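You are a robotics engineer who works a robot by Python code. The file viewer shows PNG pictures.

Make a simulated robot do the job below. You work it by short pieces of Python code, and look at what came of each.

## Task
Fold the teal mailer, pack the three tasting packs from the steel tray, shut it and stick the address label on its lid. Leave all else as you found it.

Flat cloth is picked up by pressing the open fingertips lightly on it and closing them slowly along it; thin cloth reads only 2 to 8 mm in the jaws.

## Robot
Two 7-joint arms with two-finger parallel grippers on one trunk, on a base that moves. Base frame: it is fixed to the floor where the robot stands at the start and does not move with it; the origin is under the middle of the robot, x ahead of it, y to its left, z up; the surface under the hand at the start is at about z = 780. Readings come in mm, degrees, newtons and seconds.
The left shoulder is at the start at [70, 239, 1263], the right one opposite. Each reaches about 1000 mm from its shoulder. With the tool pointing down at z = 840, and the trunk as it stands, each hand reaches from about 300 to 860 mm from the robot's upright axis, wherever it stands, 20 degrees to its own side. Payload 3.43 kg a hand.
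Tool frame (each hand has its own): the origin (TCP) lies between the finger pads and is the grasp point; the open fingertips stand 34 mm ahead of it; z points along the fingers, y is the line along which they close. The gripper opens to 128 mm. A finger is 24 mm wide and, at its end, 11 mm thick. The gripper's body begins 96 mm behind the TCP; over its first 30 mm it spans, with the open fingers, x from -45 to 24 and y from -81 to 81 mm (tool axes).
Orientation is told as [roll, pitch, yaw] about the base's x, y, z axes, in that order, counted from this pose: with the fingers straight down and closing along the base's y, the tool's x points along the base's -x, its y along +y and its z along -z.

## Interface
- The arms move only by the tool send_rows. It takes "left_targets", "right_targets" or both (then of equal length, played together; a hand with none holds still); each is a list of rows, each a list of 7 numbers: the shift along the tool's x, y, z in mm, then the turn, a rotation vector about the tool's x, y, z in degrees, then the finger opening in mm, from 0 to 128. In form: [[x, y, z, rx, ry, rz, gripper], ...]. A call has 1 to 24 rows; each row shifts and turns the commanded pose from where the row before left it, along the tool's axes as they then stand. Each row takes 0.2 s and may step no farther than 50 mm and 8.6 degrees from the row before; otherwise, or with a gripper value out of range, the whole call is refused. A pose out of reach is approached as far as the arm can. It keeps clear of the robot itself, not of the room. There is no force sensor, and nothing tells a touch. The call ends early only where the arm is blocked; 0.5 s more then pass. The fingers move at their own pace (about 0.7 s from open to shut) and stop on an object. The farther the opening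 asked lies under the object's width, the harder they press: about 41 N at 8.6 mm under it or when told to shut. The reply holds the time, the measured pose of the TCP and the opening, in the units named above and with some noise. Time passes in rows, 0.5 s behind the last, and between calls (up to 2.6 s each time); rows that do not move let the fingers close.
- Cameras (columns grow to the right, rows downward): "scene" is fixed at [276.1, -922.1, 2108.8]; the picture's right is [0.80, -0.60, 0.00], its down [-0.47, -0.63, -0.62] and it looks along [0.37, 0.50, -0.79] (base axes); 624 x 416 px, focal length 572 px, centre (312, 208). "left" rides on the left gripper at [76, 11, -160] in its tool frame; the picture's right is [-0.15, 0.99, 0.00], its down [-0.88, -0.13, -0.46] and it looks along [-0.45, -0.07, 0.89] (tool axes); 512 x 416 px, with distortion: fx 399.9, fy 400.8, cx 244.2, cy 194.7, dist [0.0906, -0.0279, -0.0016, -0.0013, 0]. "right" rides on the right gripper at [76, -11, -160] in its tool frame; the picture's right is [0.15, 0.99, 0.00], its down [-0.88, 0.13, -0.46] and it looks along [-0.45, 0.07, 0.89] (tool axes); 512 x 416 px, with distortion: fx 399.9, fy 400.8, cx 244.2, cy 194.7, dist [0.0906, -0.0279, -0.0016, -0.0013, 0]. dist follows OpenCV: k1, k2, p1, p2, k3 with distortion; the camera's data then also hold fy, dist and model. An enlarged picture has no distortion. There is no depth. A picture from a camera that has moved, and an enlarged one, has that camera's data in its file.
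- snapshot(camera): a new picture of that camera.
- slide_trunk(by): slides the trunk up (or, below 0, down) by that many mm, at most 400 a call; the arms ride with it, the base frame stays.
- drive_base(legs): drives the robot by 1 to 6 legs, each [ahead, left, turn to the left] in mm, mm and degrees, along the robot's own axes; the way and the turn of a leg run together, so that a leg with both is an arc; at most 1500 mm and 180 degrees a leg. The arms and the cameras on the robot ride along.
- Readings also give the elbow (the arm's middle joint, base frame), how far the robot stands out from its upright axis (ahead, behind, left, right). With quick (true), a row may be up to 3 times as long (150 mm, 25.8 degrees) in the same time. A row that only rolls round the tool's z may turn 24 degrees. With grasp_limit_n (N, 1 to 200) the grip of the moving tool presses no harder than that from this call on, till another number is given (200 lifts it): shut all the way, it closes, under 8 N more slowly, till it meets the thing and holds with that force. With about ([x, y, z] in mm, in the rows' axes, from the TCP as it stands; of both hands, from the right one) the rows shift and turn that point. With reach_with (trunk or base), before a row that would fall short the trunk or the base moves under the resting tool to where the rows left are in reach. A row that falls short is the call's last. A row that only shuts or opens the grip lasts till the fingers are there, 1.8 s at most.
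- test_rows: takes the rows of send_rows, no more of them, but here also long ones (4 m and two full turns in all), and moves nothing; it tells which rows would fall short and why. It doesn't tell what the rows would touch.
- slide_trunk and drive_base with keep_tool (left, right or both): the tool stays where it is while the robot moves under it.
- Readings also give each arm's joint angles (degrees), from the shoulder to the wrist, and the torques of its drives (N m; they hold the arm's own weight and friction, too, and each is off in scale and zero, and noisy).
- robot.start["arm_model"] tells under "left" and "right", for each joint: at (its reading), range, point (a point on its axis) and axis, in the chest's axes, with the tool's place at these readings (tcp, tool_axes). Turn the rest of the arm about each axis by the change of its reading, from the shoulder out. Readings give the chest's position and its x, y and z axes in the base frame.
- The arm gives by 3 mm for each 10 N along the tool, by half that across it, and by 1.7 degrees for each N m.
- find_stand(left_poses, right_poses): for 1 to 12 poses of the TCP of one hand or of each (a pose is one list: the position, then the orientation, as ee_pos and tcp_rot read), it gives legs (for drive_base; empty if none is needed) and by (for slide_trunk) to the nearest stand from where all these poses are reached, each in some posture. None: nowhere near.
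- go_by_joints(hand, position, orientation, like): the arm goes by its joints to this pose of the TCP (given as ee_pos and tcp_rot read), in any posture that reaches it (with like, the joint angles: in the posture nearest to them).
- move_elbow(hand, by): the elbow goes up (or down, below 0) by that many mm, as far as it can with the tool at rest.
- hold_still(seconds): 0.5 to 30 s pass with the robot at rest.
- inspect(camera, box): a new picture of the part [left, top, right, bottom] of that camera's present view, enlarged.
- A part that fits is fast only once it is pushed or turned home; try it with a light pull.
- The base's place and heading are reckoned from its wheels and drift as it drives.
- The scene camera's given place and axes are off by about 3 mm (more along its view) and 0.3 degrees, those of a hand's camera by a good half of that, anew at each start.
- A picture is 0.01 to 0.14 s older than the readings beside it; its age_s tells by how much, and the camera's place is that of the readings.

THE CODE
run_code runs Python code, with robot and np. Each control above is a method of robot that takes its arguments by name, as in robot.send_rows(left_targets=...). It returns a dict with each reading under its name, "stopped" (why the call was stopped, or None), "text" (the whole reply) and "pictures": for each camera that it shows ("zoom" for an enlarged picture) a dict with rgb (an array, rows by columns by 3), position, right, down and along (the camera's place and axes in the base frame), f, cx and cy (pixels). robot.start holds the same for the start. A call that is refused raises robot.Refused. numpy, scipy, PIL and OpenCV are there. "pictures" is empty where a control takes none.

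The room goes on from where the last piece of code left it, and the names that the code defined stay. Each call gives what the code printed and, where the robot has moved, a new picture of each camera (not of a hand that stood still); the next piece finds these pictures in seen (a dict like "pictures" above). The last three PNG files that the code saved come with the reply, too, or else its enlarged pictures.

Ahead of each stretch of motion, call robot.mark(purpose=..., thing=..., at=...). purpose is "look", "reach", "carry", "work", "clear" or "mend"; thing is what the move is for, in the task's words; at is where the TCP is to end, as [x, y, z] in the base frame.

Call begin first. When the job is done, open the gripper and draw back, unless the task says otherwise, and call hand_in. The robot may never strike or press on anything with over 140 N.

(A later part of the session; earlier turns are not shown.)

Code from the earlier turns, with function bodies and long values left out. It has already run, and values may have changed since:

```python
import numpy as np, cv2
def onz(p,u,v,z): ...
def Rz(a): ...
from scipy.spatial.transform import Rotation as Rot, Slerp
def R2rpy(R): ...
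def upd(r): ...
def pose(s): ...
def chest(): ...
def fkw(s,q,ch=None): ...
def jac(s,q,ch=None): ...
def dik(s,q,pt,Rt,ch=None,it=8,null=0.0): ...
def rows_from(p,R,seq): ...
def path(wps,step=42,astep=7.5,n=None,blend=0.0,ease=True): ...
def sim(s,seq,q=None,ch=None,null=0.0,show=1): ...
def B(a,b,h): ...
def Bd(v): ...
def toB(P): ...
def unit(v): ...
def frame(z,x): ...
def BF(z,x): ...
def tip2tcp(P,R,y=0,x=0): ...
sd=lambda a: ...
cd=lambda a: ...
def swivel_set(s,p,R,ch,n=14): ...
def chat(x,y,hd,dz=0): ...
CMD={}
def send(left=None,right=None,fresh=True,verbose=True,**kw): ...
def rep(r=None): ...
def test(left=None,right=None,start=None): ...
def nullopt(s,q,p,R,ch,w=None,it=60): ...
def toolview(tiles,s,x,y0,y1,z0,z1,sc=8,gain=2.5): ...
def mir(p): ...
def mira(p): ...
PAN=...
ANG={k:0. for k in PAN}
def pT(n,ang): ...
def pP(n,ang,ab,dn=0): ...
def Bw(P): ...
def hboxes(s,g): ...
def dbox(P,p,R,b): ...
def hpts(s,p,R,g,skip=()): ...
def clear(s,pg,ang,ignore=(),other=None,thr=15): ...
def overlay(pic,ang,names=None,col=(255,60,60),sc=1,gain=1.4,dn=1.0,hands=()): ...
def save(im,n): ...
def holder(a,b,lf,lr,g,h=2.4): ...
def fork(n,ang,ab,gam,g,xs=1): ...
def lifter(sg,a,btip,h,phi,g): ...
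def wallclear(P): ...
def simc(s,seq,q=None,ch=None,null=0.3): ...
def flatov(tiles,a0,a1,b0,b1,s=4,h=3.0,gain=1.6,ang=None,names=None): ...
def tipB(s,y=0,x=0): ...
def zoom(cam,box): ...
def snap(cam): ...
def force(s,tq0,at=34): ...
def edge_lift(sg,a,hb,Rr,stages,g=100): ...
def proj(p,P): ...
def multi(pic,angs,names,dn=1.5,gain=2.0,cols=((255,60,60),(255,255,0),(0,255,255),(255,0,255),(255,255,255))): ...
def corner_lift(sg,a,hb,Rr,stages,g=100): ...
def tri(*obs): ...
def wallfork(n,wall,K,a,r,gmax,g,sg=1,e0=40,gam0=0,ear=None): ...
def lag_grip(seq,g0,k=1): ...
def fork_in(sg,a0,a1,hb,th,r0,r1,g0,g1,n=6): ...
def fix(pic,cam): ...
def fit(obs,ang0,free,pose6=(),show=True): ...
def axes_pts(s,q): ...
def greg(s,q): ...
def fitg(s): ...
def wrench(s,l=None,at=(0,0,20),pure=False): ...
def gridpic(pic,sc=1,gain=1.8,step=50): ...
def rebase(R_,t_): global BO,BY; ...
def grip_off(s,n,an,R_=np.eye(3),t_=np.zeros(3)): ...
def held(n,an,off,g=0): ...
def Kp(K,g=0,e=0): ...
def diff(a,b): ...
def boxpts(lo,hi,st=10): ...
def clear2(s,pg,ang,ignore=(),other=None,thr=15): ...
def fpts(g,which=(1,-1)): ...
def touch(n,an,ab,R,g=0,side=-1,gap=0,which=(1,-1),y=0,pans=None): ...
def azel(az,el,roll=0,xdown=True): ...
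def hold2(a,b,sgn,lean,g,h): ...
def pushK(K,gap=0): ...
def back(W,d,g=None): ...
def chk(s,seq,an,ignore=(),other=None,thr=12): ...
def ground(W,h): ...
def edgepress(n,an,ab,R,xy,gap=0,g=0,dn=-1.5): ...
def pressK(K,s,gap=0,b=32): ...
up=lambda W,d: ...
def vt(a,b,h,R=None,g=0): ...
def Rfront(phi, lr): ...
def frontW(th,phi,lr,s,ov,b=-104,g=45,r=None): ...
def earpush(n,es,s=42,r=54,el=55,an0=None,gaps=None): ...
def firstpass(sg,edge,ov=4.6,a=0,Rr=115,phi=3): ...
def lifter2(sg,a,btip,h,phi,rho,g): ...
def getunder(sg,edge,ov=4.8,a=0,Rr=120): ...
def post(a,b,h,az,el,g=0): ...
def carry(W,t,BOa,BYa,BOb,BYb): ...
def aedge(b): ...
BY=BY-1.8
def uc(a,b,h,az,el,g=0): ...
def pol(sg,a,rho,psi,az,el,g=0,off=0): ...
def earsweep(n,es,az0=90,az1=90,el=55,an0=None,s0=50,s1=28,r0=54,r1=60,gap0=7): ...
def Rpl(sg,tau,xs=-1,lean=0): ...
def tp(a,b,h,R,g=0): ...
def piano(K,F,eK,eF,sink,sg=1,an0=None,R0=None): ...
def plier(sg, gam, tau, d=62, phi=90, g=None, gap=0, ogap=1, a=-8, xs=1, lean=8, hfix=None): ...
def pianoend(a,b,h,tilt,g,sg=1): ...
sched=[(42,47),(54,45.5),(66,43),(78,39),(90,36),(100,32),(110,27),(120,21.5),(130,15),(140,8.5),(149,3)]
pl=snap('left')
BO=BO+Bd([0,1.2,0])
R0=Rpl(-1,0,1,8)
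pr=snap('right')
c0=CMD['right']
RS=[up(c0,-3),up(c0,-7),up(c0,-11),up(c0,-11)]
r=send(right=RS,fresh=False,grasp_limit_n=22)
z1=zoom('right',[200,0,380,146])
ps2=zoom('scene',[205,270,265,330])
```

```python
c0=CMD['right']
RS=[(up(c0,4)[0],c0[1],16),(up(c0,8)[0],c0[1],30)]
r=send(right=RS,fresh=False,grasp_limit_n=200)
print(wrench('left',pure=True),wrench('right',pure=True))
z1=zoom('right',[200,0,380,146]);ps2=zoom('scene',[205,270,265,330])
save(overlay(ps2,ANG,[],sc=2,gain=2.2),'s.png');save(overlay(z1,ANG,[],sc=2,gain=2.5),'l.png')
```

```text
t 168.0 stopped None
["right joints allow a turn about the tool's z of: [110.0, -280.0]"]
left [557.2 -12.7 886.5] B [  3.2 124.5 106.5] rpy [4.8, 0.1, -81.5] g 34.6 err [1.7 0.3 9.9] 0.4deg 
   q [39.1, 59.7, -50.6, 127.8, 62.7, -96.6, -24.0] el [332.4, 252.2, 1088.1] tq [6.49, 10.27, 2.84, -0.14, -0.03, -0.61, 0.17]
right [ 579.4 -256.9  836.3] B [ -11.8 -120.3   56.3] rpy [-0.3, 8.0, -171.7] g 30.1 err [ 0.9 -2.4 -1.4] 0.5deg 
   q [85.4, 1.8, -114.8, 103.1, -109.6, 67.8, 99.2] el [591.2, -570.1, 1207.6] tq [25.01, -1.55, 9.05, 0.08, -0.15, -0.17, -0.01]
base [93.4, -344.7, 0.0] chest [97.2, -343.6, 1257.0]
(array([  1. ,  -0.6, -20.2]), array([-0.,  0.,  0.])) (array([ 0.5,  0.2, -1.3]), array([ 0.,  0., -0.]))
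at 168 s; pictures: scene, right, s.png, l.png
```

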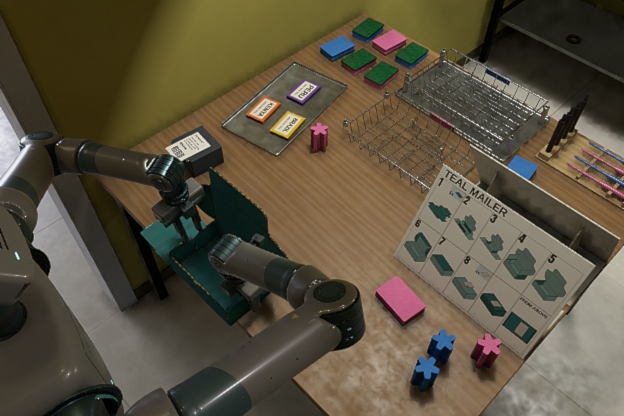

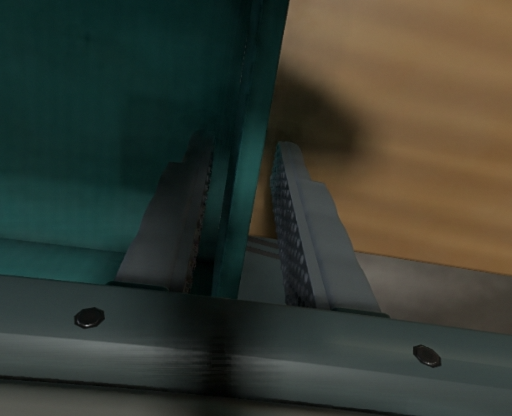

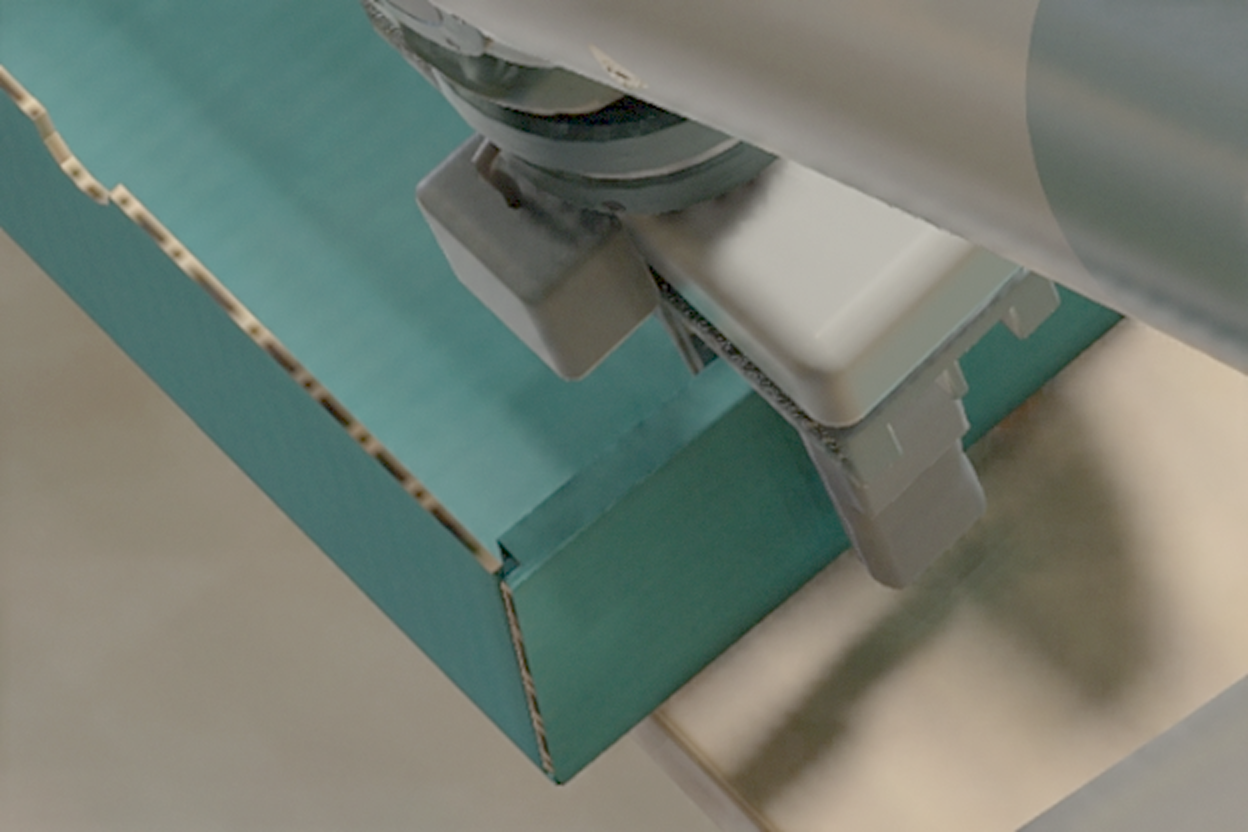

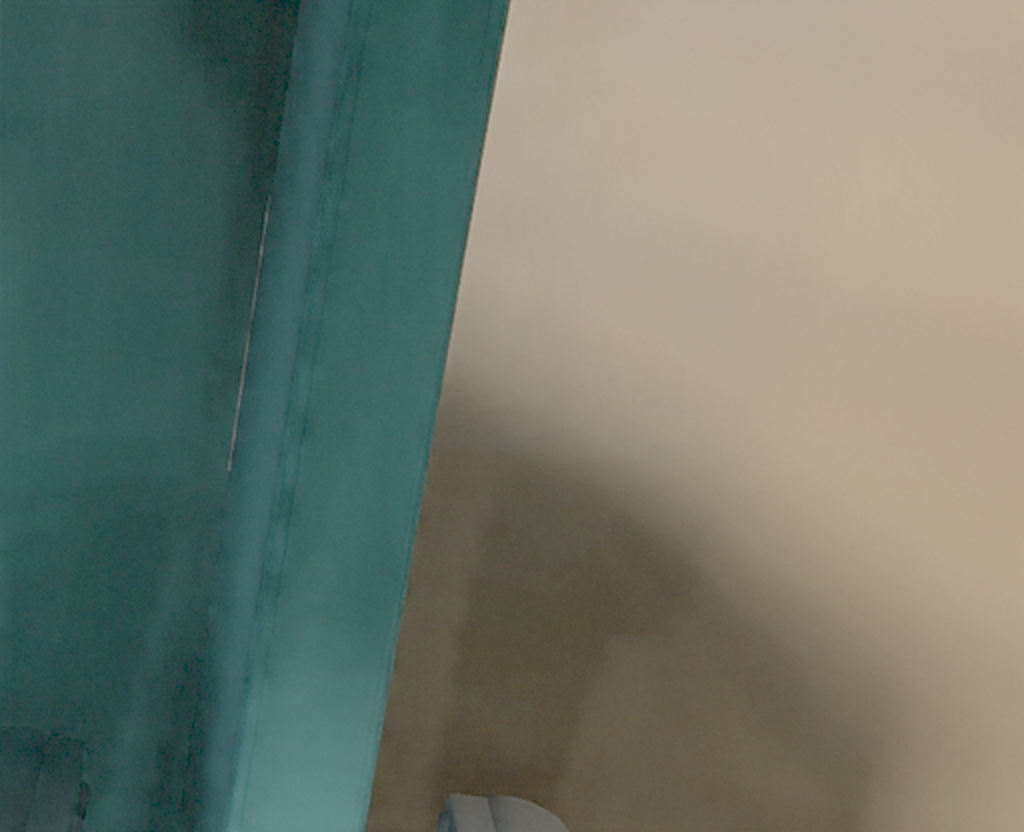

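```python
ANG.update(K=87,F=87,lid=-3,bR=89,iR=89,oR=90,eKL=86,eFL=82)
def Rlift(az,el):
    # fingers close in the upright plane, camera toward the robot
    return azel(az,el,roll=90)
Rl=Rlift(108,48);print(Rz(BY).T@Rl, Rz(BY).T@Rpl(1,42,-1,0))
def ucp(a,b,h,R,g=0):
    y=1 if R[2,1]>0 else -1
    return B(a,b,h)-R@[0,y*(g/2+9),34.],R,g
preL=ucp(-72,320,28,Rl)
curL=CMD['left'];curR=CMD['right']
Hr=post(16,-38,-5,-68,74)
Rm=Rot.from_matrix([curL[1],Rl]);SL=Slerp([0,1],Rm)
LW=[curL,up(curL,32),tp(-25,170,112,SL(0.2).as_matrix(),24),tp(-62,270,90,SL(0.72).as_matrix(),0),preL]
sl=path(LW,step=36,astep=8,blend=18);n=len(sl)
SR=Slerp([0,1],Rot.from_matrix([curR[1],Hr[1]]))
RW=[curR,up(curR,72),tp(-10,-100,104,SR(0.25).as_matrix(),14),tp(0,-58,80,SR(0.75).as_matrix(),0),up(Hr,22)]
sr=path(RW,n=n-2,blend=10)+[up(Hr,6),Hr]
print(n)
chk('left',sl,ANG,other=sr);chk('right',sr,ANG)
print(simc('left',sl,null=.1)[:3]);sim('right',sr,show=4,null=.1)
print(test(left=sl,right=sr))
for lid in(-10,-14,-18,-22): print(lid,clear2('right',Hr,dict(ANG,lid=lid),('base',),thr=8))
```

```text
[[ 9.51056516e-01  2.29644380e-01  2.06772729e-01]
 [ 3.09016994e-01 -7.06772729e-01 -6.36381023e-01]
 [-1.48576841e-16  6.69130606e-01 -7.43144825e-01]] [[-1.00000000e+00  5.66214115e-18  1.09626878e-19]
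 [-2.45889021e-18  7.43144825e-01 -6.69130606e-01]
 [ 0.00000000e+00 -6.69130606e-01 -7.43144825e-01]]
12
  left 0 [  4. 125.  83.] {'eKL': ('f+', 9.7), 'eFL': ('f-', 8.0), 'dL': ('body', 8.8)}
  right 0 [  -8. -118.   55.] {'oR': ('f+', 10.4), 'bR': ('f+', 10.4)}
  right 3 [ -9. -97. 102.] {'tuck': ('cam', 7.4)}
  right 4 [ -7. -86.  96.] {'tuck': ('cam', 8.1)}
  right 7 [  4. -53.  65.] {'lid': ('body', -0.8), 'tuck': ('body', 9.8), 'dR': ('cam', 8.0)}
  right 8 [ 12. -43.  34.] {'lid': ('body', -13.5), 'tuck': ('neck', 0.9), 'dR': ('cam', -8.9)}
  right 9 [ 16. -38.  20.] {'lid': ('body', -14.6), 'tuck': ('neck', -0.7), 'dR': ('cam', -9.6)}
  right 10 [ 16. -38.   4.] {'base': ('f-', -0.3), 'lid': ('body', -15.3), 'tuck': ('neck', -0.7), 'dR': ('cam', -10.8), 'table': 1.0}
  right 11 [ 16. -38.  -2.] {'base': ('f-', -3.9), 'lid': ('body', -15.3), 'tuck': ('neck', -0.7), 'dR': ('cam', -11.4), 'table': -5.0}
(101, np.float64(0.1), array([  75.,   97., -122.,   99.,  148.,  -39., -172.]))
0 [ 578. -255.  869.] el [ 590. -574. 1219.] q [  86.    2. -111.  104. -107.   72.   98.] err 0.0
4 [ 579. -225.  910.] el [ 588. -574. 1208.] q [  84.    3. -101.   98.  -97.   76.  116.] err 0.0
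8 [ 596. -184.  847.] el [ 575. -562. 1143.] q [ 75.   1. -99.  85. -95.  68. 139.] err 0.0
11 [ 599. -179.  811.] el [ 568. -557. 1119.] q [  72.    0. -100.   81.  -96.   65.  140.] err 0.0
every row is in reach
-10 {'lid': ('body', -14.1), 'dR': ('cam', -3.6), 'table': -5.0}
-14 {'lid': ('body', -11.6), 'dR': ('cam', -0.6), 'table': -5.0}
-18 {'lid': ('body', -9.3), 'dR': ('cam', 3.4), 'table': -5.0}
-22 {'lid': ('body', -6.0), 'dR': ('cam', 7.6), 'table': -5.0}
at 168 s; pictures: scene
```

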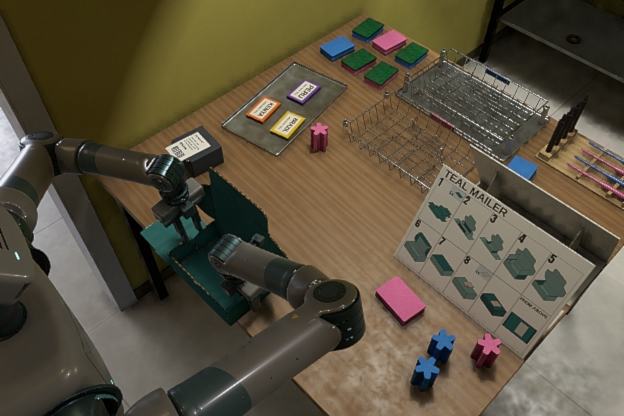

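```python
def Rlift(az,el): return azel(az,el,roll=-90)
Rl=Rlift(108,48);print((Rz(BY).T@Rl).round(2))
preL=ucp(-72,320,28,Rl)
Hr=post(3,-38,-5,-68,74)
SL=Slerp([0,1],Rot.from_matrix([curL[1],Rl]))
LW=[curL,up(curL,32),tp(-25,170,112,SL(0.2).as_matrix(),24),tp(-62,270,90,SL(0.72).as_matrix(),0),preL]
sl=path(LW,step=36,astep=8,blend=18);n=len(sl)
SR=Slerp([0,1],Rot.from_matrix([curR[1],Hr[1]]))
RW=[curR,up(curR,72),tp(-13,-100,104,SR(0.25).as_matrix(),14),tp(-6,-58,80,SR(0.75).as_matrix(),0),up(Hr,22)]
sr=path(RW,n=n-2,blend=10)+[up(Hr,6),Hr]
print(n,[round(w[2]) for w in sr])
chk('left',sl,ANG,other=sr);chk('right',sr,ANG)
print(simc('left',sl,null=.1)[:3]);sim('left',sl,show=3,null=.1)
print(test(left=sl,right=sr))
for lid in(-10,-14,-18,-22): print(lid,clear2('right',Hr,dict(ANG,lid=lid),('base',),thr=8))
```

```text
[[-0.95 -0.23  0.21]
 [-0.31  0.71 -0.64]
 [-0.   -0.67 -0.74]]
17 [30, 30, 28, 22, 17, 13, 11, 8, 6, 3, 1, 0, 0, 0, 0, 0, 0]
  left 0 [  4. 125.  82.] {'eKL': ('f+', 9.0), 'eFL': ('f-', 7.5), 'dL': ('body', 8.0)}
  right 0 [  -8. -118.   44.] {'oR': ('f+', 10.4), 'bR': ('f+', 10.4)}
  right 1 [  -8. -118.   78.] {'oR': ('f+', 10.4), 'bR': ('f+', 10.4)}
  right 5 [-13. -97. 102.] {'tuck': ('cam', 10.5)}
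  right 6 [-12. -90.  98.] {'tuck': ('cam', 7.6)}
  right 7 [-10. -83.  94.] {'tuck': ('cam', 12.0)}
  right 11 [ -4. -54.  69.] {'lid': ('body', 7.9), 'tuck': ('body', 10.8)}
  right 12 [ -1. -48.  49.] {'lid': ('body', -0.6), 'dR': ('cam', -1.4)}
  right 13 [  2. -41.  29.] {'lid': ('body', -6.4), 'tuck': ('neck', 11.3), 'dR': ('cam', -0.2)}
  right 14 [  3. -38.  20.] {'lid': ('body', -8.7), 'tuck': ('neck', 11.4), 'dR': ('cam', 0.7)}
  right 15 [  3. -38.   4.] {'base': ('f-', -0.4), 'lid': ('body', -9.8), 'tuck': ('neck', 11.4), 'dR': ('cam', -0.8), 'table': 1.0}
  right 16 [  3. -38.  -2.] {'base': ('f-', -4.3), 'lid': ('body', -10.0), 'tuck': ('neck', 11.4), 'dR': ('cam', -1.2), 'table': -5.0}
(100, np.float64(0.0), array([ 26.,  96., -79.,  99., 161., -36., -30.]))
0 [555. -13. 896.] el [ 335.  253. 1096.] q [ 41.  60. -52. 128.  65. -96. -24.] err 0.0
3 [526.  27. 923.] el [ 281.  293. 1151.] q [ 39.  72. -48. 127.  78. -87. -13.] err 0.0
6 [503.  68. 917.] el [ 224.  316. 1205.] q [ 31.  83. -46. 123.  90. -71.  -7.] err 0.0
9 [482. 109. 906.] el [ 186.  323. 1263.] q [ 23.  93. -49. 117. 106. -54.  -7.] err 0.0
12 [462. 149. 886.] el [ 168.  322. 1294.] q [ 22.  98. -61. 110. 129. -41. -15.] err 0.0
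15 [443. 189. 835.] el [ 165.  323. 1276.] q [ 25.  96. -77. 101. 156. -36. -28.] err 0.0
16 [440. 195. 827.] el [ 165.  323. 1272.] q [ 26.  96. -79.  99. 161. -36. -30.] err 0.0
every row is in reach
-10 {'lid': ('body', -6.0), 'dR': ('cam', 6.5), 'table': -5.0}
-14 {'lid': ('body', -3.4), 'table': -5.0}
-18 {'lid': ('body', -1.4), 'table': -5.0}
-22 {'lid': ('body', 0.1), 'table': -5.0}
at 168 s; pictures: scene
```

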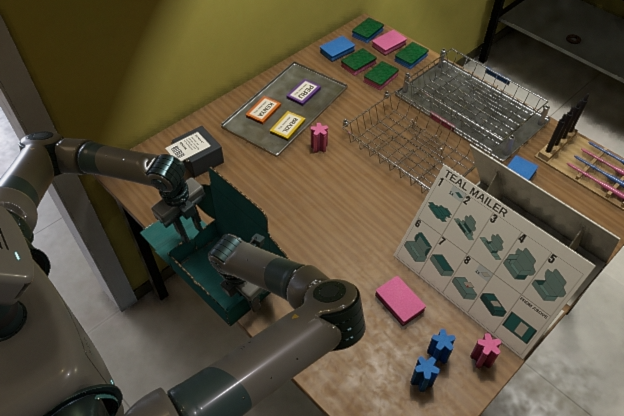

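```python
Rl=Rlift(106,53)
preL=ucp(-72,306,24,Rl)
Hr=post(2,-38,-5,-68,74)
SL=Slerp([0,1],Rot.from_matrix([curL[1],Rl]))
LW=[curL,up(curL,32),tp(-25,170,112,SL(0.25).as_matrix(),24),tp(-62,262,88,SL(0.75).as_matrix(),0),preL]
sl=path(LW,step=36,astep=8.3,blend=18);n=len(sl)
sl=[(p,R,g_) for (p,R,_),g_ in zip(sl,[37,37,37,24,12]+[0]*30)]
RW=[curR,up(curR,72),tp(-13,-100,104,SR(0.25).as_matrix(),14),tp(-6,-58,80,SR(0.75).as_matrix(),0),up(Hr,22)]
sr=path(RW,n=n-2,blend=10)+[up(Hr,6),Hr]
sr=[(p,R,g_) for (p,R,_),g_ in zip(sr,[30,30,30,30,15]+[0]*30)]
print(n,[round(toB(w[0]+w[1]@[0,0,34])[2]) for w in sr])
print(simc('left',sl,null=.1)[:3])
print(test(left=sl,right=sr))
robot.mark(purpose='reach',thing='left side panel of the teal mailer (right hand to hold its floor)',at=[float(x) for x in sl[-1][0]])
r=send(left=sl,right=sr,fresh=False)
print(wrench('left',pure=True),wrench('right',pure=True))
ANG.update(lid=-15,K=85,F=85)
pl=snap('left');pr=snap('right');ps2=zoom('scene',[130,160,320,335])
save(overlay(ps2,ANG,sc=2,gain=1.8),'s.png');save(overlay(pl,ANG,sc=2,gain=1.8,hands=('left',)),'l.png');save(overlay(pr,ANG,sc=2,gain=1.8,hands=('right',)),'r.png')
```

```text
16 [46, 82, 98, 101, 103, 100, 96, 91, 87, 83, 73, 52, 30, 20, 4, -2]
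(118, np.float64(0.0), array([ 23.,  96., -73., 104., 146., -32., -16.]))
every row is in reach
t 171.7 stopped None
["left joints allow a turn about the tool's z of: [160.0, -200.0]", "right joints allow a turn about the tool's z of: [30.0, -310.0]"]
left [443.4 183.6 826.1] B [-79.5 335.7  46.1] rpy [-36.7, 0.2, 24.7] g 0.0 err [0.1 3.2 0.4] 0.4deg 
   q [14.9, 96.6, -66.2, 104.0, 147.8, -31.5, -17.5] el [177.1, 320.8, 1284.9] tq [4.45, 24.84, 6.69, 0.2, 0.03, -1.02, 0.08]
right [ 587.5 -182.9  817.8] B [  7.4 -48.4  37.8] rpy [0.4, -16.0, 120.5] g 0.1 err [ 1.9 -1.7  6.8] 0.4deg 
   q [75.0, 1.1, -104.0, 85.4, -94.4, 61.8, 143.6] el [576.4, -563.8, 1143.6] tq [18.82, -2.42, 2.39, -2.02, -1.18, -0.18, -0.04]
base [93.3, -344.8, 0.0] chest [96.3, -340.4, 1258.0]
(array([-1. ,  0.7,  0.7]), array([ 0.,  0., -0.])) (array([  3.7,   3.1, -22. ]), array([0., 0., 0.]))
at 172 s; pictures: scene, right, left, s.png, l.png, r.png
```

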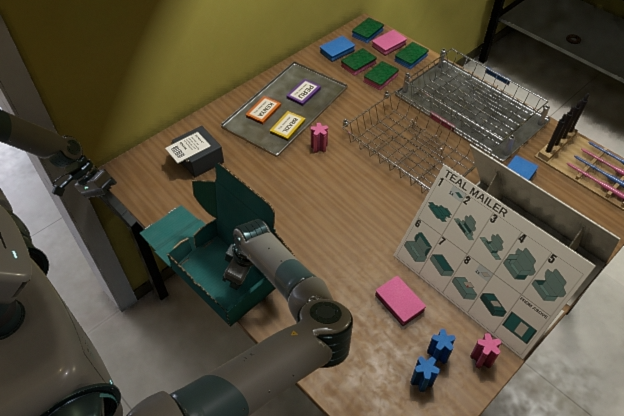

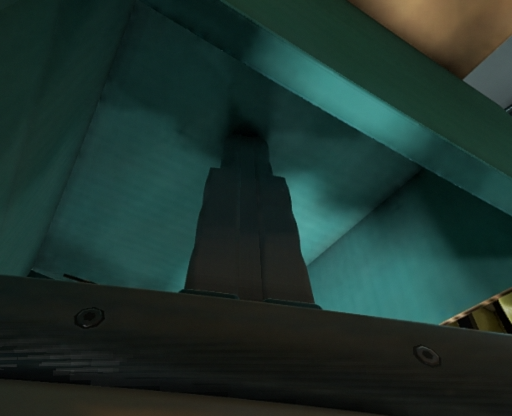

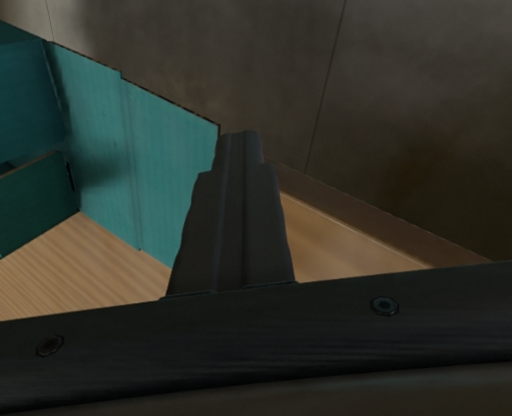

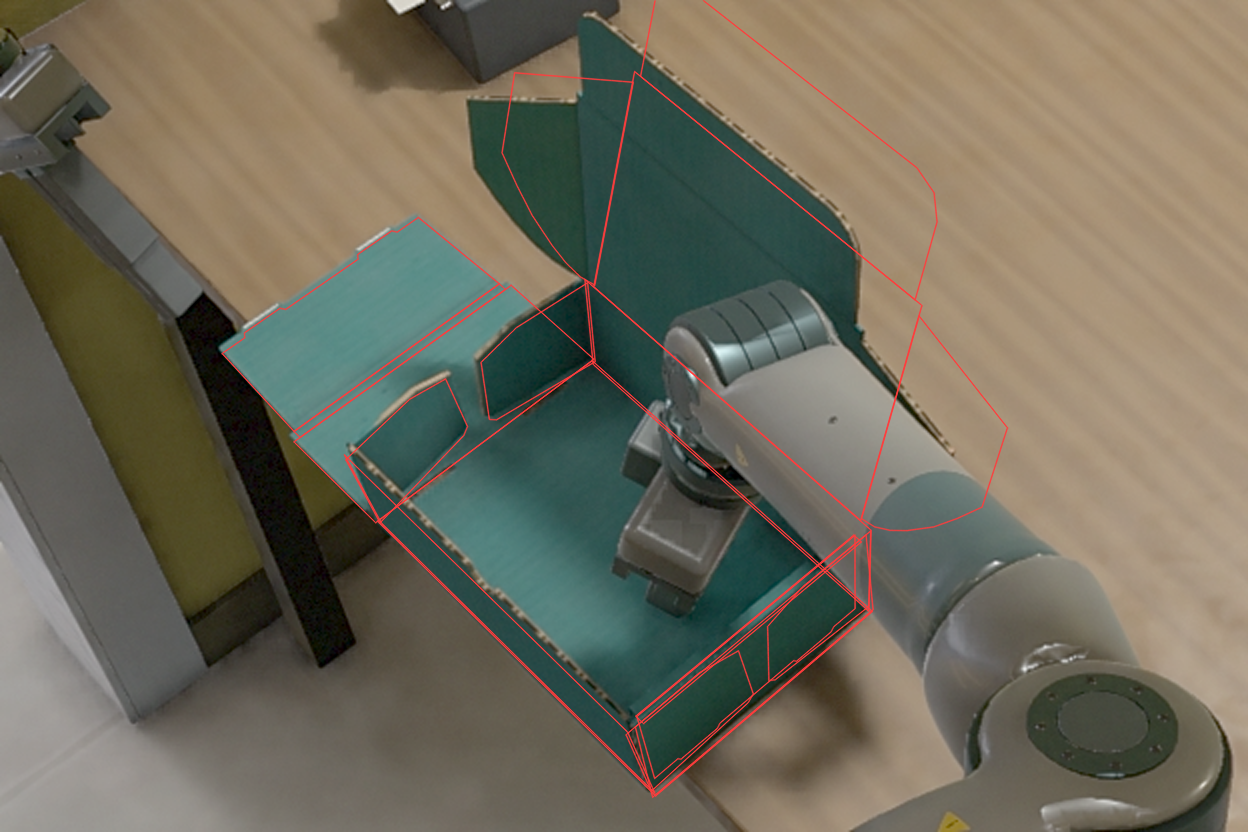

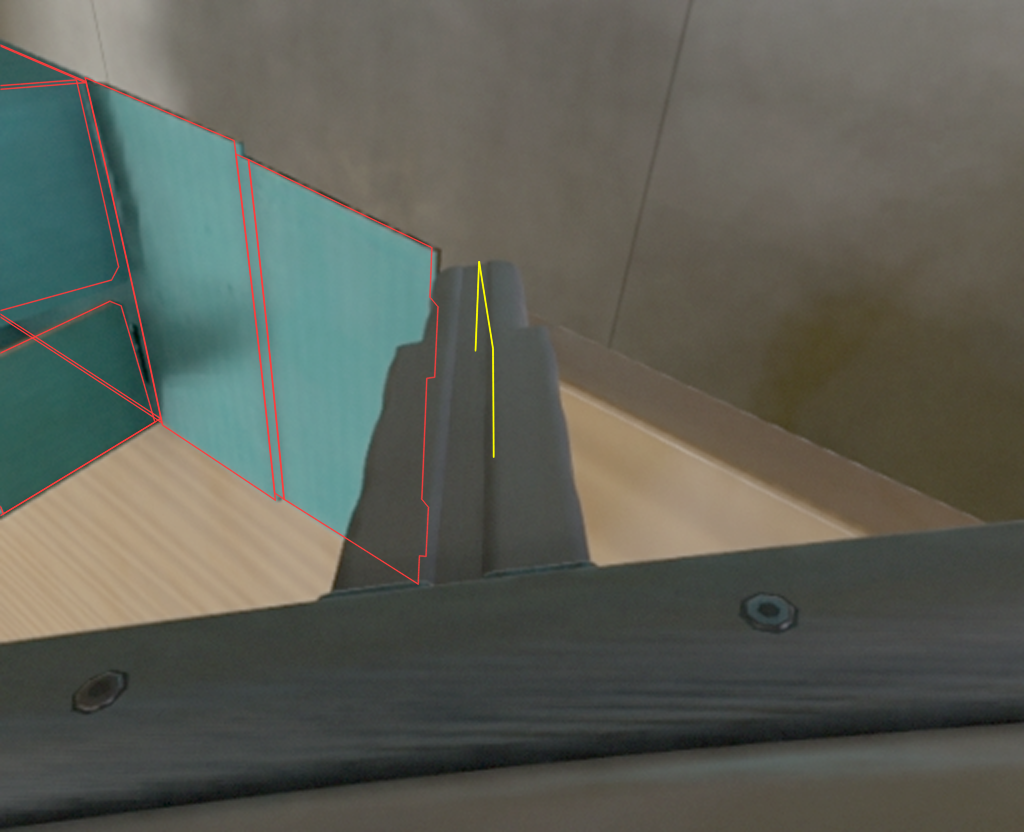

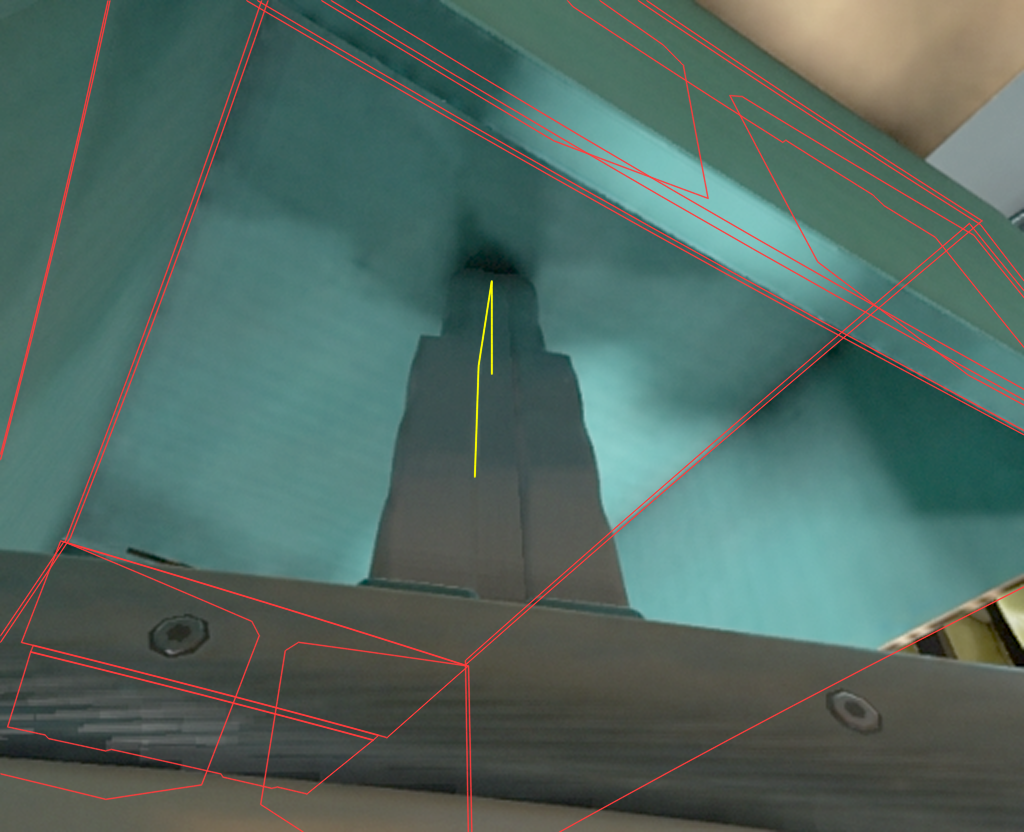

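```python
obs=[(ps2,468/2,98/2,'dL',(279,181),0),(ps2,473/2,168/2,'dL',(223,181),0),(ps2,579/2,95/2,'lid',(307,112.5),0),(ps2,863/2,330/2,'lid',(307,-112.5),0),(ps2,585/2,279/2,'K',(157,120.5),0),(ps2,349/2,447/2,'F',(-157.5,120.5),0),(ps2,478/2,357/2,'eKL',(139,195),0),(ps2,447/2,373/2,'eFL',(-139,195),0),(ps2,220/2,348/2,'iL',(-73.3,284.5),1.5),(ps2,417/2,214/2,'iL',(73.3,284.5),1.5),
(pl,438/2,250/2,'iL',(-73.3,284.5),1.5),(pl,240/2,143/2,'oL',(-80.7,201.5),1.5),(pl,279/2,500/2,'oL',(80.7,201.5),1.5),(pl,160/2,421/2,'oL',(80.7,122.5),1.5),(pr,840/2,337/2,'base',(-77.8,-114),1.5),(pr,66/2,543/2,'base',(77.8,119),1.5)]
an,R_,t_=fit(obs,dict(ANG,lid=-2),['K','F','lid','dL','eKL','eFL'],['a','b','rz'])
rebase(R_,t_);ANG.update(an)
for ab in PAN['dL'][3]: print(pP('dL',ANG,ab,1.5).round(1),end=' ')
print()
for (u,v) in[(560,380),(865,535),(438,250)]: print(toB(onz(pl,u/2,v/2,780 if u>500 else 783)).round(1))
print(aedge(285))
z1=zoom('left',[180,100,330,222]);save(overlay(z1,ANG,['iL'],sc=2,gain=2.2,hands=('left',)),'l.png')
z2=zoom('scene',[200,225,290,300]);save(overlay(z2,ANG,['lid','K'],sc=2,gain=2.2),'s.png')
```

```text
{'K': 83.9, 'F': 90.1, 'lid': -0.9, 'dL': 27.6, 'eKL': 89.5, 'eFL': 82.7, 'a': -1.7, 'b': 6.1, 'rz': -0.5} res [ 1.1  0.1  1.1  2.   4.6  4.4  0.1  0.1  3.1  3.2  3.6  2.2  2.9  4.9
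 23.8  1.7]
[ 86.5 111.8  80.9] [ 82.3 120.2  82.9] [ 78.4 129.1  89. ] [ 74.7 137.9  97.5] [ 69.6 151.2 113.2] [ 66.1 161.9 129.7] [ 62.7 172.5 148.3] [ 69.5 172.5 203.9] [104.1 111.8 224.8] 
[-49.  324.7   0. ]
[-46.9 410.2   0. ]
[-74.5 280.8   3. ]
-50.1
at 172 s; pictures: l.png, s.png
```

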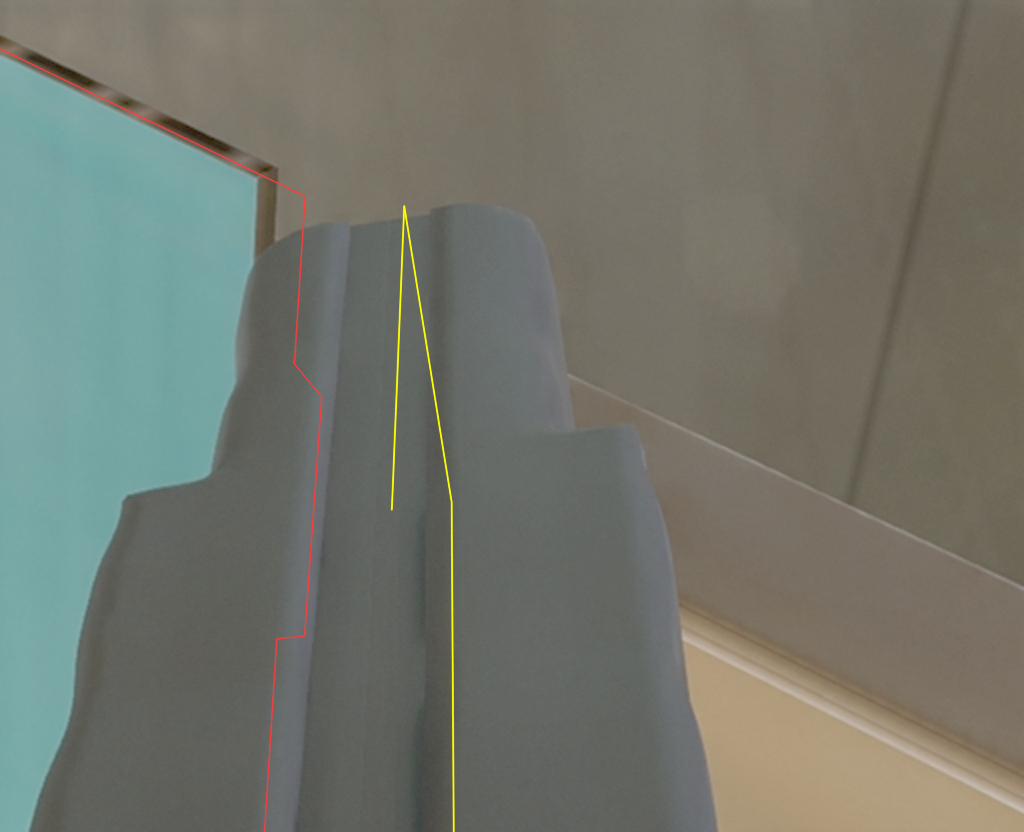

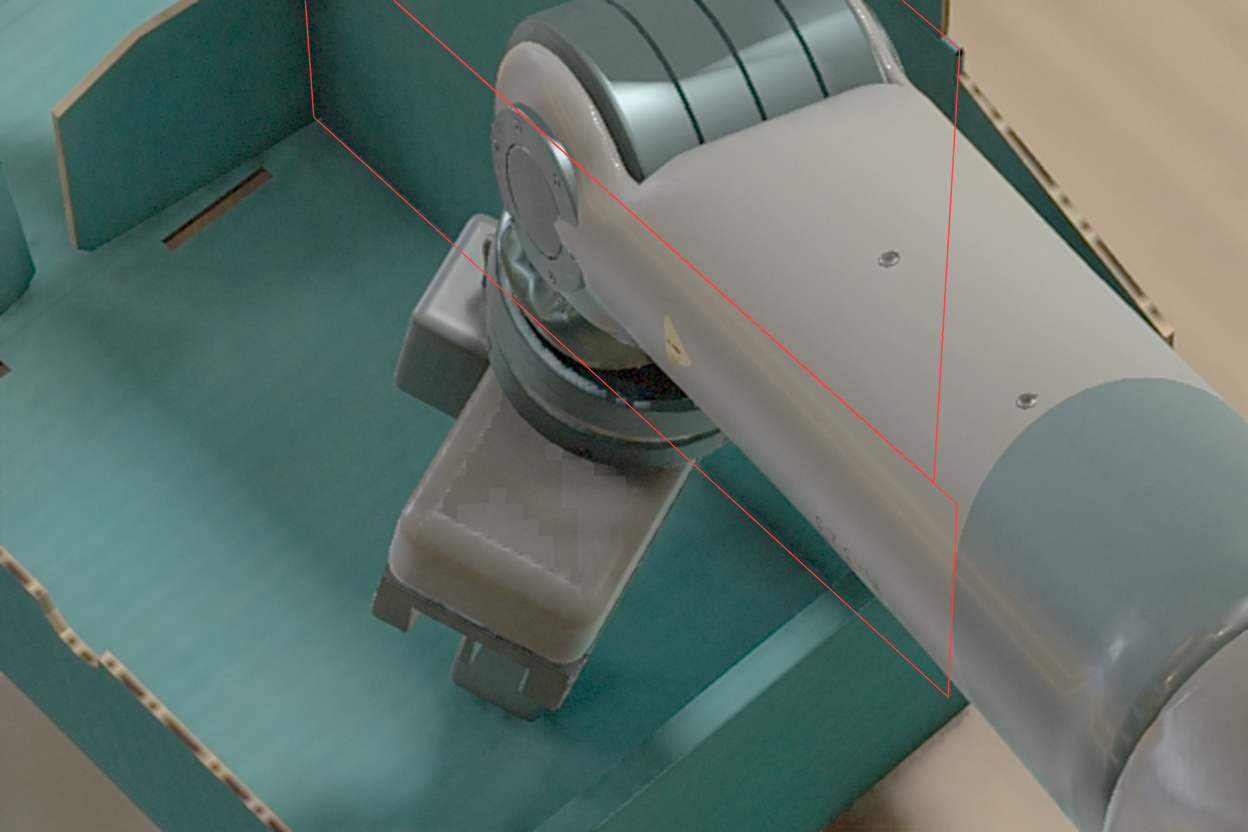

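```python
obs2=obs[:14]+obs[15:]
an,R_,t_=fit(obs2,ANG,['K','F','lid','dL','eKL','eFL'],['a','b','rz'])
rebase(R_,t_);ANG.update(an)
for ab in PAN['dL'][3]: print(pP('dL',ANG,ab,1.5).round(1),end=' ')
print()
for (u,v,h) in[(560,380,0),(865,535,0),(438,250,3)]: print(toB(onz(pl,u/2,v/2,780+h)).round(1))
for (u,v,h) in[(682,618,0),(1020,797,0),(258,176,3)]: print(toB(onz(z1,u/2,v/2,780+h)).round(1))
print(aedge(285),BO,BY,tipB('right'))
```

```text
{'K': 84.7, 'F': 89.5, 'lid': -1.2, 'dL': 25.5, 'eKL': 86.6, 'eFL': 80.6, 'a': 1.4, 'b': -3.3, 'rz': 0.5} res [0.3 1.7 1.4 3.8 2.6 1.2 0.6 0.3 1.2 1.4 0.2 0.6 1.2 3.3 0.8]
[ 85.3 111.9  81. ] [ 81.4 120.4  83. ] [ 77.8 129.5  88.9] [ 74.4 138.5  97.3] [ 69.7 152.  113. ] [ 66.4 162.9 129.5] [ 63.3 173.7 147.9] [ 69.6 173.7 203.6] [101.7 111.9 225.1] 
[-47.8 328.4   0. ]
[-45.  413.9   0. ]
[-73.6 284.7   3. ]
[-47.1 328.4   0. ]
[-45.5 360.2   0. ]
[-72.7 283.8   3. ]
-49.2 [ 572.18020288 -133.49271934  780.        ] 8.657038955760386 [  4.00139804 -42.53998975   5.1178988 ]
at 172 s; pictures: none, as the robot has not moved
```

```python
def tiltabout(W,axis,deg):
    c=W[0]+W[1]@[0,0,34.];Q=Rot.from_rotvec(Bd(axis)*np.radians(deg)).as_matrix()
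    return c+Q@(W[0]-c),Q@W[1],W[2]
def pL(phi,gam,tau,g=None,a=0,d=45,lean=4,**k): return plier(1,gam,tau,d=d,phi=phi,g=g,a=a,xs=-1,lean=lean,ogap=-0.5,**k)
curL=CMD['left']
W1=[curL,ucp(-70,297,-5,Rl),ucp(-66.5,263,-35,Rl)]
s1=path(W1,step=24,blend=6)
W2=[W1[-1],ucp(-66.5,262,0,Rl),ucp(-63,256,36,Rl),pL(27,21,37,0,-42,d=48,lean=8),pL(42,26,38,40,-18,d=46,lean=6)]
s2=path(W2,step=24,blend=8)
s2=[(p,R,0 if g_<4 else g_) for p,R,g_ in s2]
sr=[tiltabout(Hr,(0,1,0),x) for x in(1.5,3,4.5,6)]
print(len(s1),len(s2),[round(w[2]) for w in s2])
chk('left',s1+s2,ANG,ignore=('iL','bL','oL'),other=sr[-1])
print(simc('left',s1+s2,null=.1)[:3]);print(test(left=s1+s2))
print(min(toB(w[0]+w[1]@np.array([-12,y,z]))[0]*-1 for w in s1[2:]+s2[:2] for y in(-11,11) for z in(34,10)))
```

```text
5 8 [0, 0, 0, 0, 0, 0, 27, 40]
  left 0 [-73. 308.   8.] {'table': 1.1}
  left 1 [-72. 303. -10.] {'table': -16.5}
  left 2 [-71. 290. -23.] {'table': -29.3}
  left 3 [-69. 276. -35.] {'table': -41.5}
  left 4 [-68. 270. -40.] {'table': -47.0}
  left 5 [-68. 270. -27.] {'table': -33.7}
  left 6 [-68. 269.  -5.] {'table': -11.6}
  left 7 [-66. 265.  17.] {'table': 10.2}
(118, np.float64(0.0), array([ 24.,  91., -55., 110., 124., -42.,   4.]))
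every row is in reach
54.28795694554444
at 172 s; pictures: scene
```

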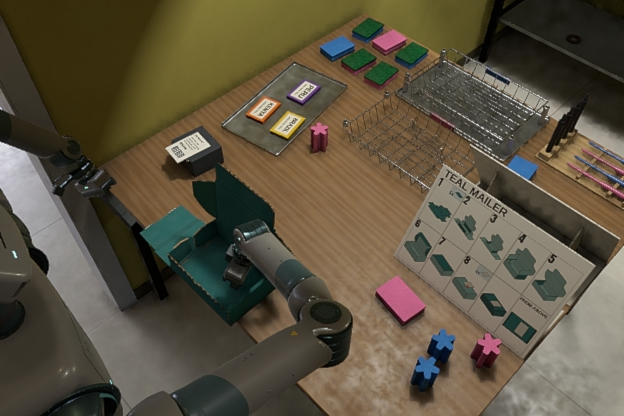

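```python
robot.mark(purpose='work',thing='left side of the teal mailer (stand it up and roll the inner wall)',at=[float(x) for x in pL(90,180,0,9,hfix=27)[0]])
r=send(left=s1+s2,right=sr,fresh=False)
print(wrench('left',pure=True),wrench('right',pure=True))
ANG.update(lid=-14,oL=42,bL=13,iL=13)
pl=snap('left');ps2=zoom('scene',[130,150,310,325])
save(overlay(ps2,ANG,sc=2,gain=1.8),'s.png');save(overlay(pl,ANG,sc=2,gain=1.8,hands=('left',)),'l.png')
```

```text
t 175.6 stopped None
["left joints allow a turn about the tool's z of: [170.0, -170.0]", "right joints allow a turn about the tool's z of: [40.0, -300.0]"]
left [514.9 107.9 893.7] B [-20.3 247.3 113.7] rpy [-38.2, -4.5, 12.2] g 40.0 err [1.3 1.2 0.5] 0.3deg 
   q [20.3, 92.0, -52.3, 110.5, 124.7, -41.9, 3.2] el [188.5, 324.3, 1257.6] tq [7.36, 21.44, 8.48, 1.93, 0.24, -0.61, 0.07]
right [ 590.3 -182.7  818.7] B [ 10.5 -51.4  38.7] rpy [4.6, -18.0, 119.0] g 0.1 err [ 1.3 -1.9  8.3] 1.3deg 
   q [73.9, 0.5, -102.2, 80.7, -88.6, 64.2, 138.3] el [574.6, -555.7, 1132.6] tq [18.19, -2.71, 2.34, -1.24, -0.99, -0.49, -0.04]
base [93.4, -344.7, 0.0] chest [96.2, -340.6, 1257.8]
(array([-0.1, -1.8, -1.1]), array([ 0., -0., -0.])) (array([  2. ,   3.9, -21.9]), array([0., 0., 0.]))
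at 176 s; pictures: scene, right, left, s.png, l.png
```

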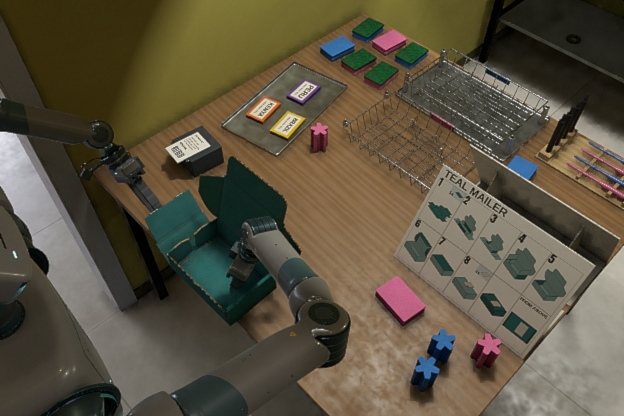

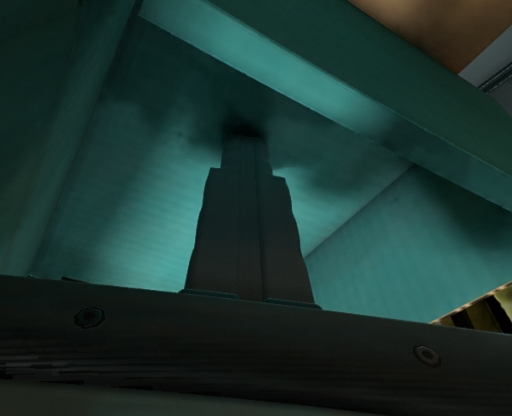

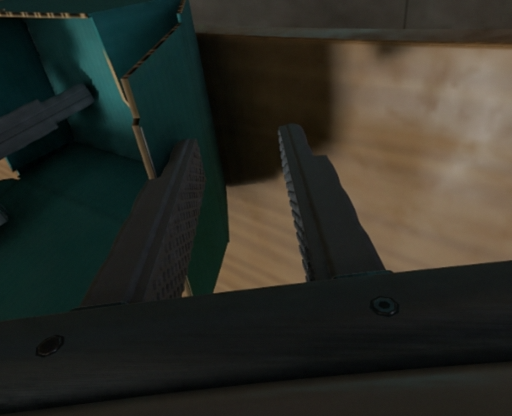

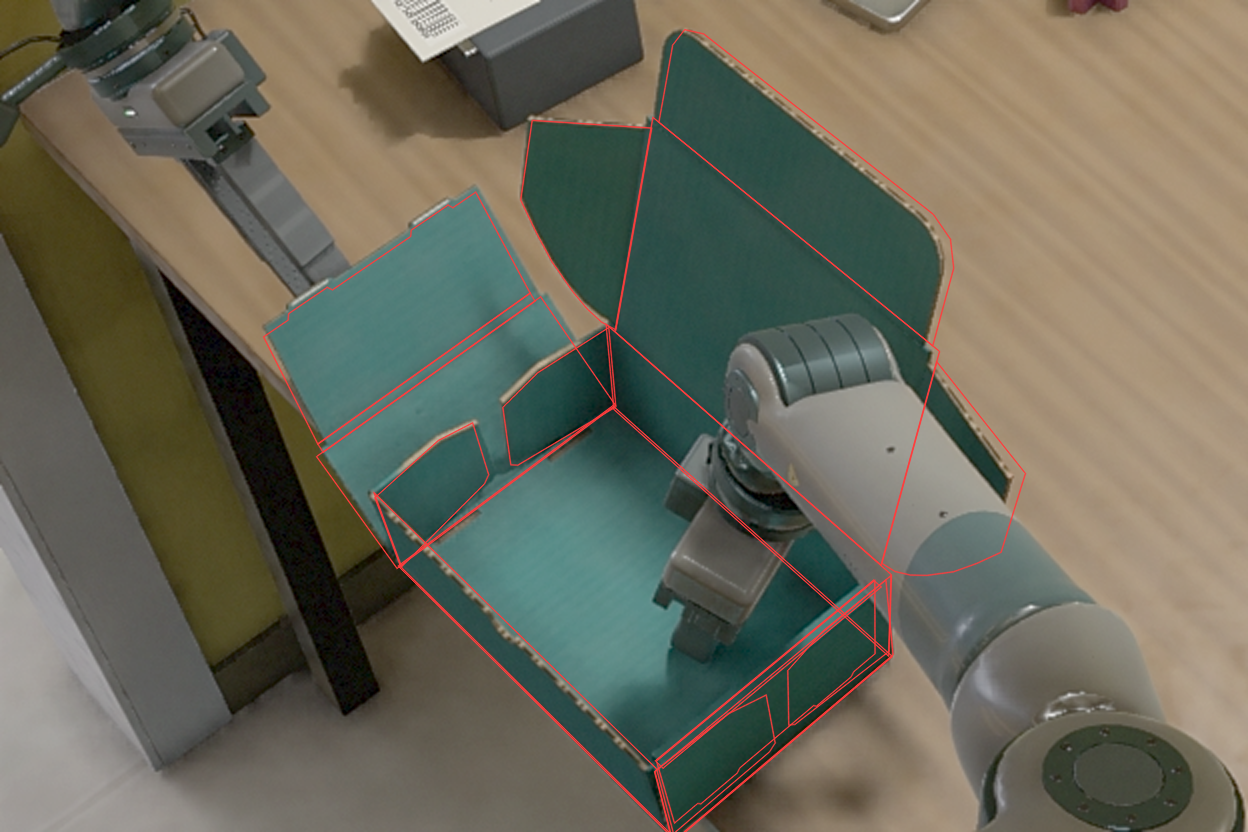

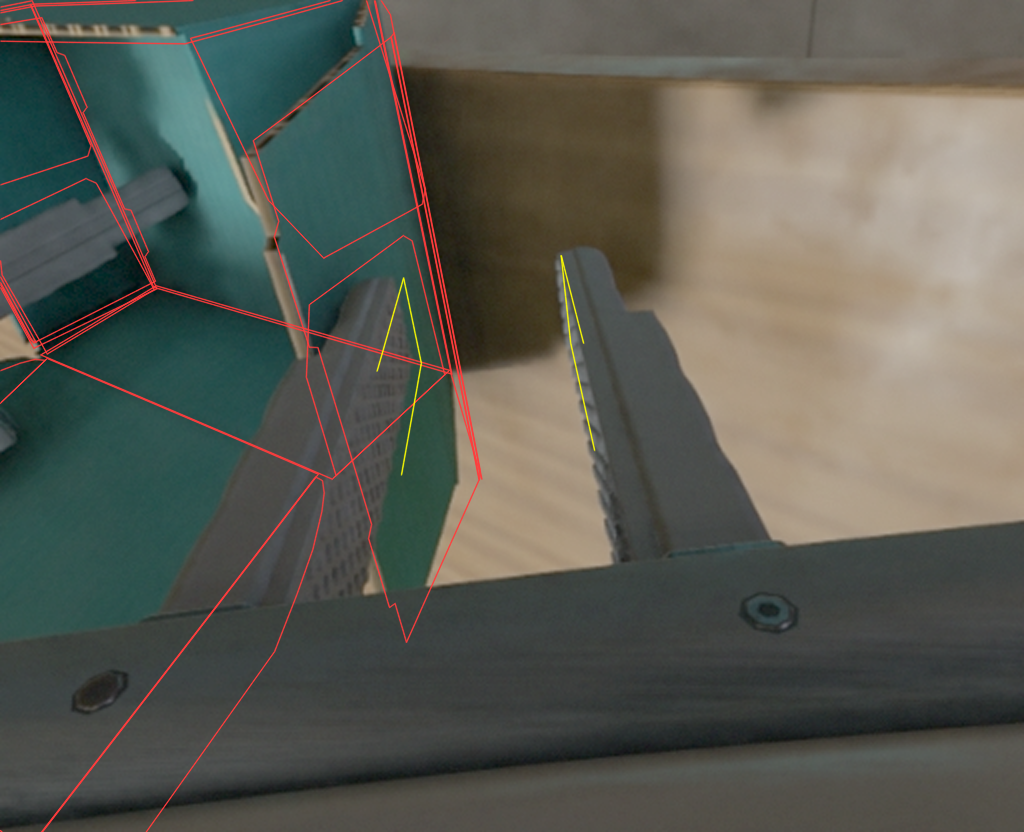

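```python
ANG.update(lid=-13)
sch=[(54,30,39,55,-8,45),(66,35,40,63,0,45),(78,41,40,63,0,45),(88,48,41,63,0,45),(90,59,42,63,0,45),(90,70,42,63,0,45),(90,81,39,63,0,45),(90,92,36,63,0,45),(90,103,30.5,None,0,46.5),(90,114,24,None,0,49),(90,125,17.5,None,0,52),(90,137,10,None,0,55),(90,149,3,None,0,58)]
LS=[pL(phi,gam,tau,g,a,d) for phi,gam,tau,g,a,d in sch]
AS=[dict(ANG,oL=phi,bL=gam/2,iL=gam/2,eKL=90,eFL=90) for phi,gam,*_ in sch]
print([round(w[2],1) for w in LS]);print([toB(w[0]+w[1]@[0,0,34]).round().tolist() for w in LS])
chk('left',LS,AS,ignore=('oL','bL','iL','eFL','eKL'),other=CMD['right'])
R0=Rpl(1,0,-1,4)
LE=[tp(0,(124-max(g_,11)/2)-0.6,h_,R0,g_) for g_,h_ in[(33,29),(27,28),(21,27.5),(15,27.5),(9,27.5),(0,27.5),(0,27.5)]]
chk('left',LE,AS[-1],ignore=('oL','bL','iL','eFL','eKL'),other=CMD['right'])
print(simc('left',LS+LE,null=.1)[:3]);print(test(left=LS+LE))
```

```text
[55.0, 63.0, 63.0, 63.0, 63.0, 63.0, 63.0, 63.0, 59.6, 56.3, 52.2, 45.9, 38.0]
[[-8.0, 204.0, 98.0], [0.0, 177.0, 105.0], [0.0, 144.0, 106.0], [0.0, 116.0, 98.0], [0.0, 105.0, 89.0], [0.0, 101.0, 81.0], [0.0, 99.0, 74.0], [-0.0, 99.0, 66.0], [0.0, 98.0, 60.0], [0.0, 98.0, 54.0], [0.0, 99.0, 47.0], [0.0, 101.0, 40.0], [0.0, 105.0, 32.0]]
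  left 12 [  0. 105.  32.] {'other': ('body', 58)}
  left 0 [ -0. 107.  29.] {'other': ('body', 53)}
  left 1 [  0. 110.  28.] {'other': ('body', 56)}
  left 2 [ -0. 113.  28.] {'other': ('body', 59)}
(139, np.float64(0.0), array([ 41.,  60., -60., 124.,  59., -89.,  67.]))
every row is in reach
at 176 s; pictures: scene
```

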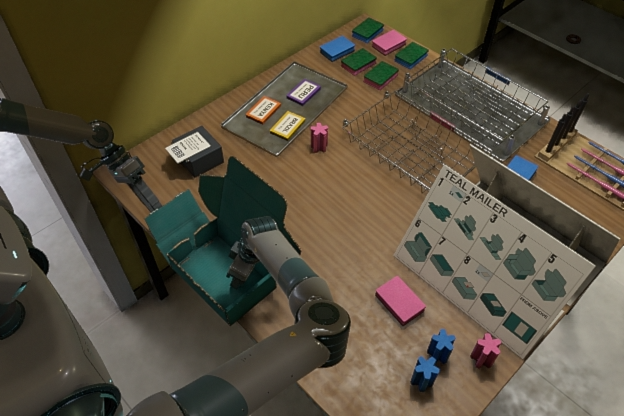

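```python
r=send(left=LS[:6],fresh=False)
print(wrench('left',pure=True),wrench('right',pure=True))
ANG.update(oL=90,bL=35,iL=35,eKL=90,eFL=90)
pl=snap('left');ps2=zoom('scene',[150,180,270,290])
save(overlay(ps2,ANG,sc=2,gain=1.8),'s.png');save(overlay(pl,ANG,sc=2,gain=1.8,hands=('left',)),'l.png')
```

```text
t 177.2 stopped None
["left joints allow a turn about the tool's z of: [200.0, -140.0]"]
left [549.2 -12.3 887.7] B [ -4.5 123.3 107.7] rpy [-42.2, -2.9, 11.2] g 63.3 err [-2.1 -0.1  1.4] 0.2deg 
   q [24.9, 78.0, -48.9, 116.4, 105.3, -45.2, 27.6] el [233.9, 308.6, 1166.6] tq [8.51, 17.84, 7.88, 2.3, 0.09, -0.58, -0.02]
right [ 590.3 -182.7  818.7] B [ 10.5 -51.4  38.7] rpy [4.7, -18.1, 119.0] g 0.1 err [ 1.3 -1.9  8.3] 1.2deg 
   q [73.9, 0.5, -102.2, 80.7, -88.6, 64.3, 138.3] el [574.6, -555.7, 1132.6] tq [17.68, -3.16, 2.26, -1.69, -0.84, -0.25, -0.09]
base [93.4, -344.7, 0.0] chest [96.1, -342.4, 1259.8]
(array([-0.1, -1. , -3.4]), array([ 0., -0., -0.])) (array([  1.4,   3.3, -22. ]), array([0., 0., 0.]))
at 177 s; pictures: scene, left, s.png, l.png
```

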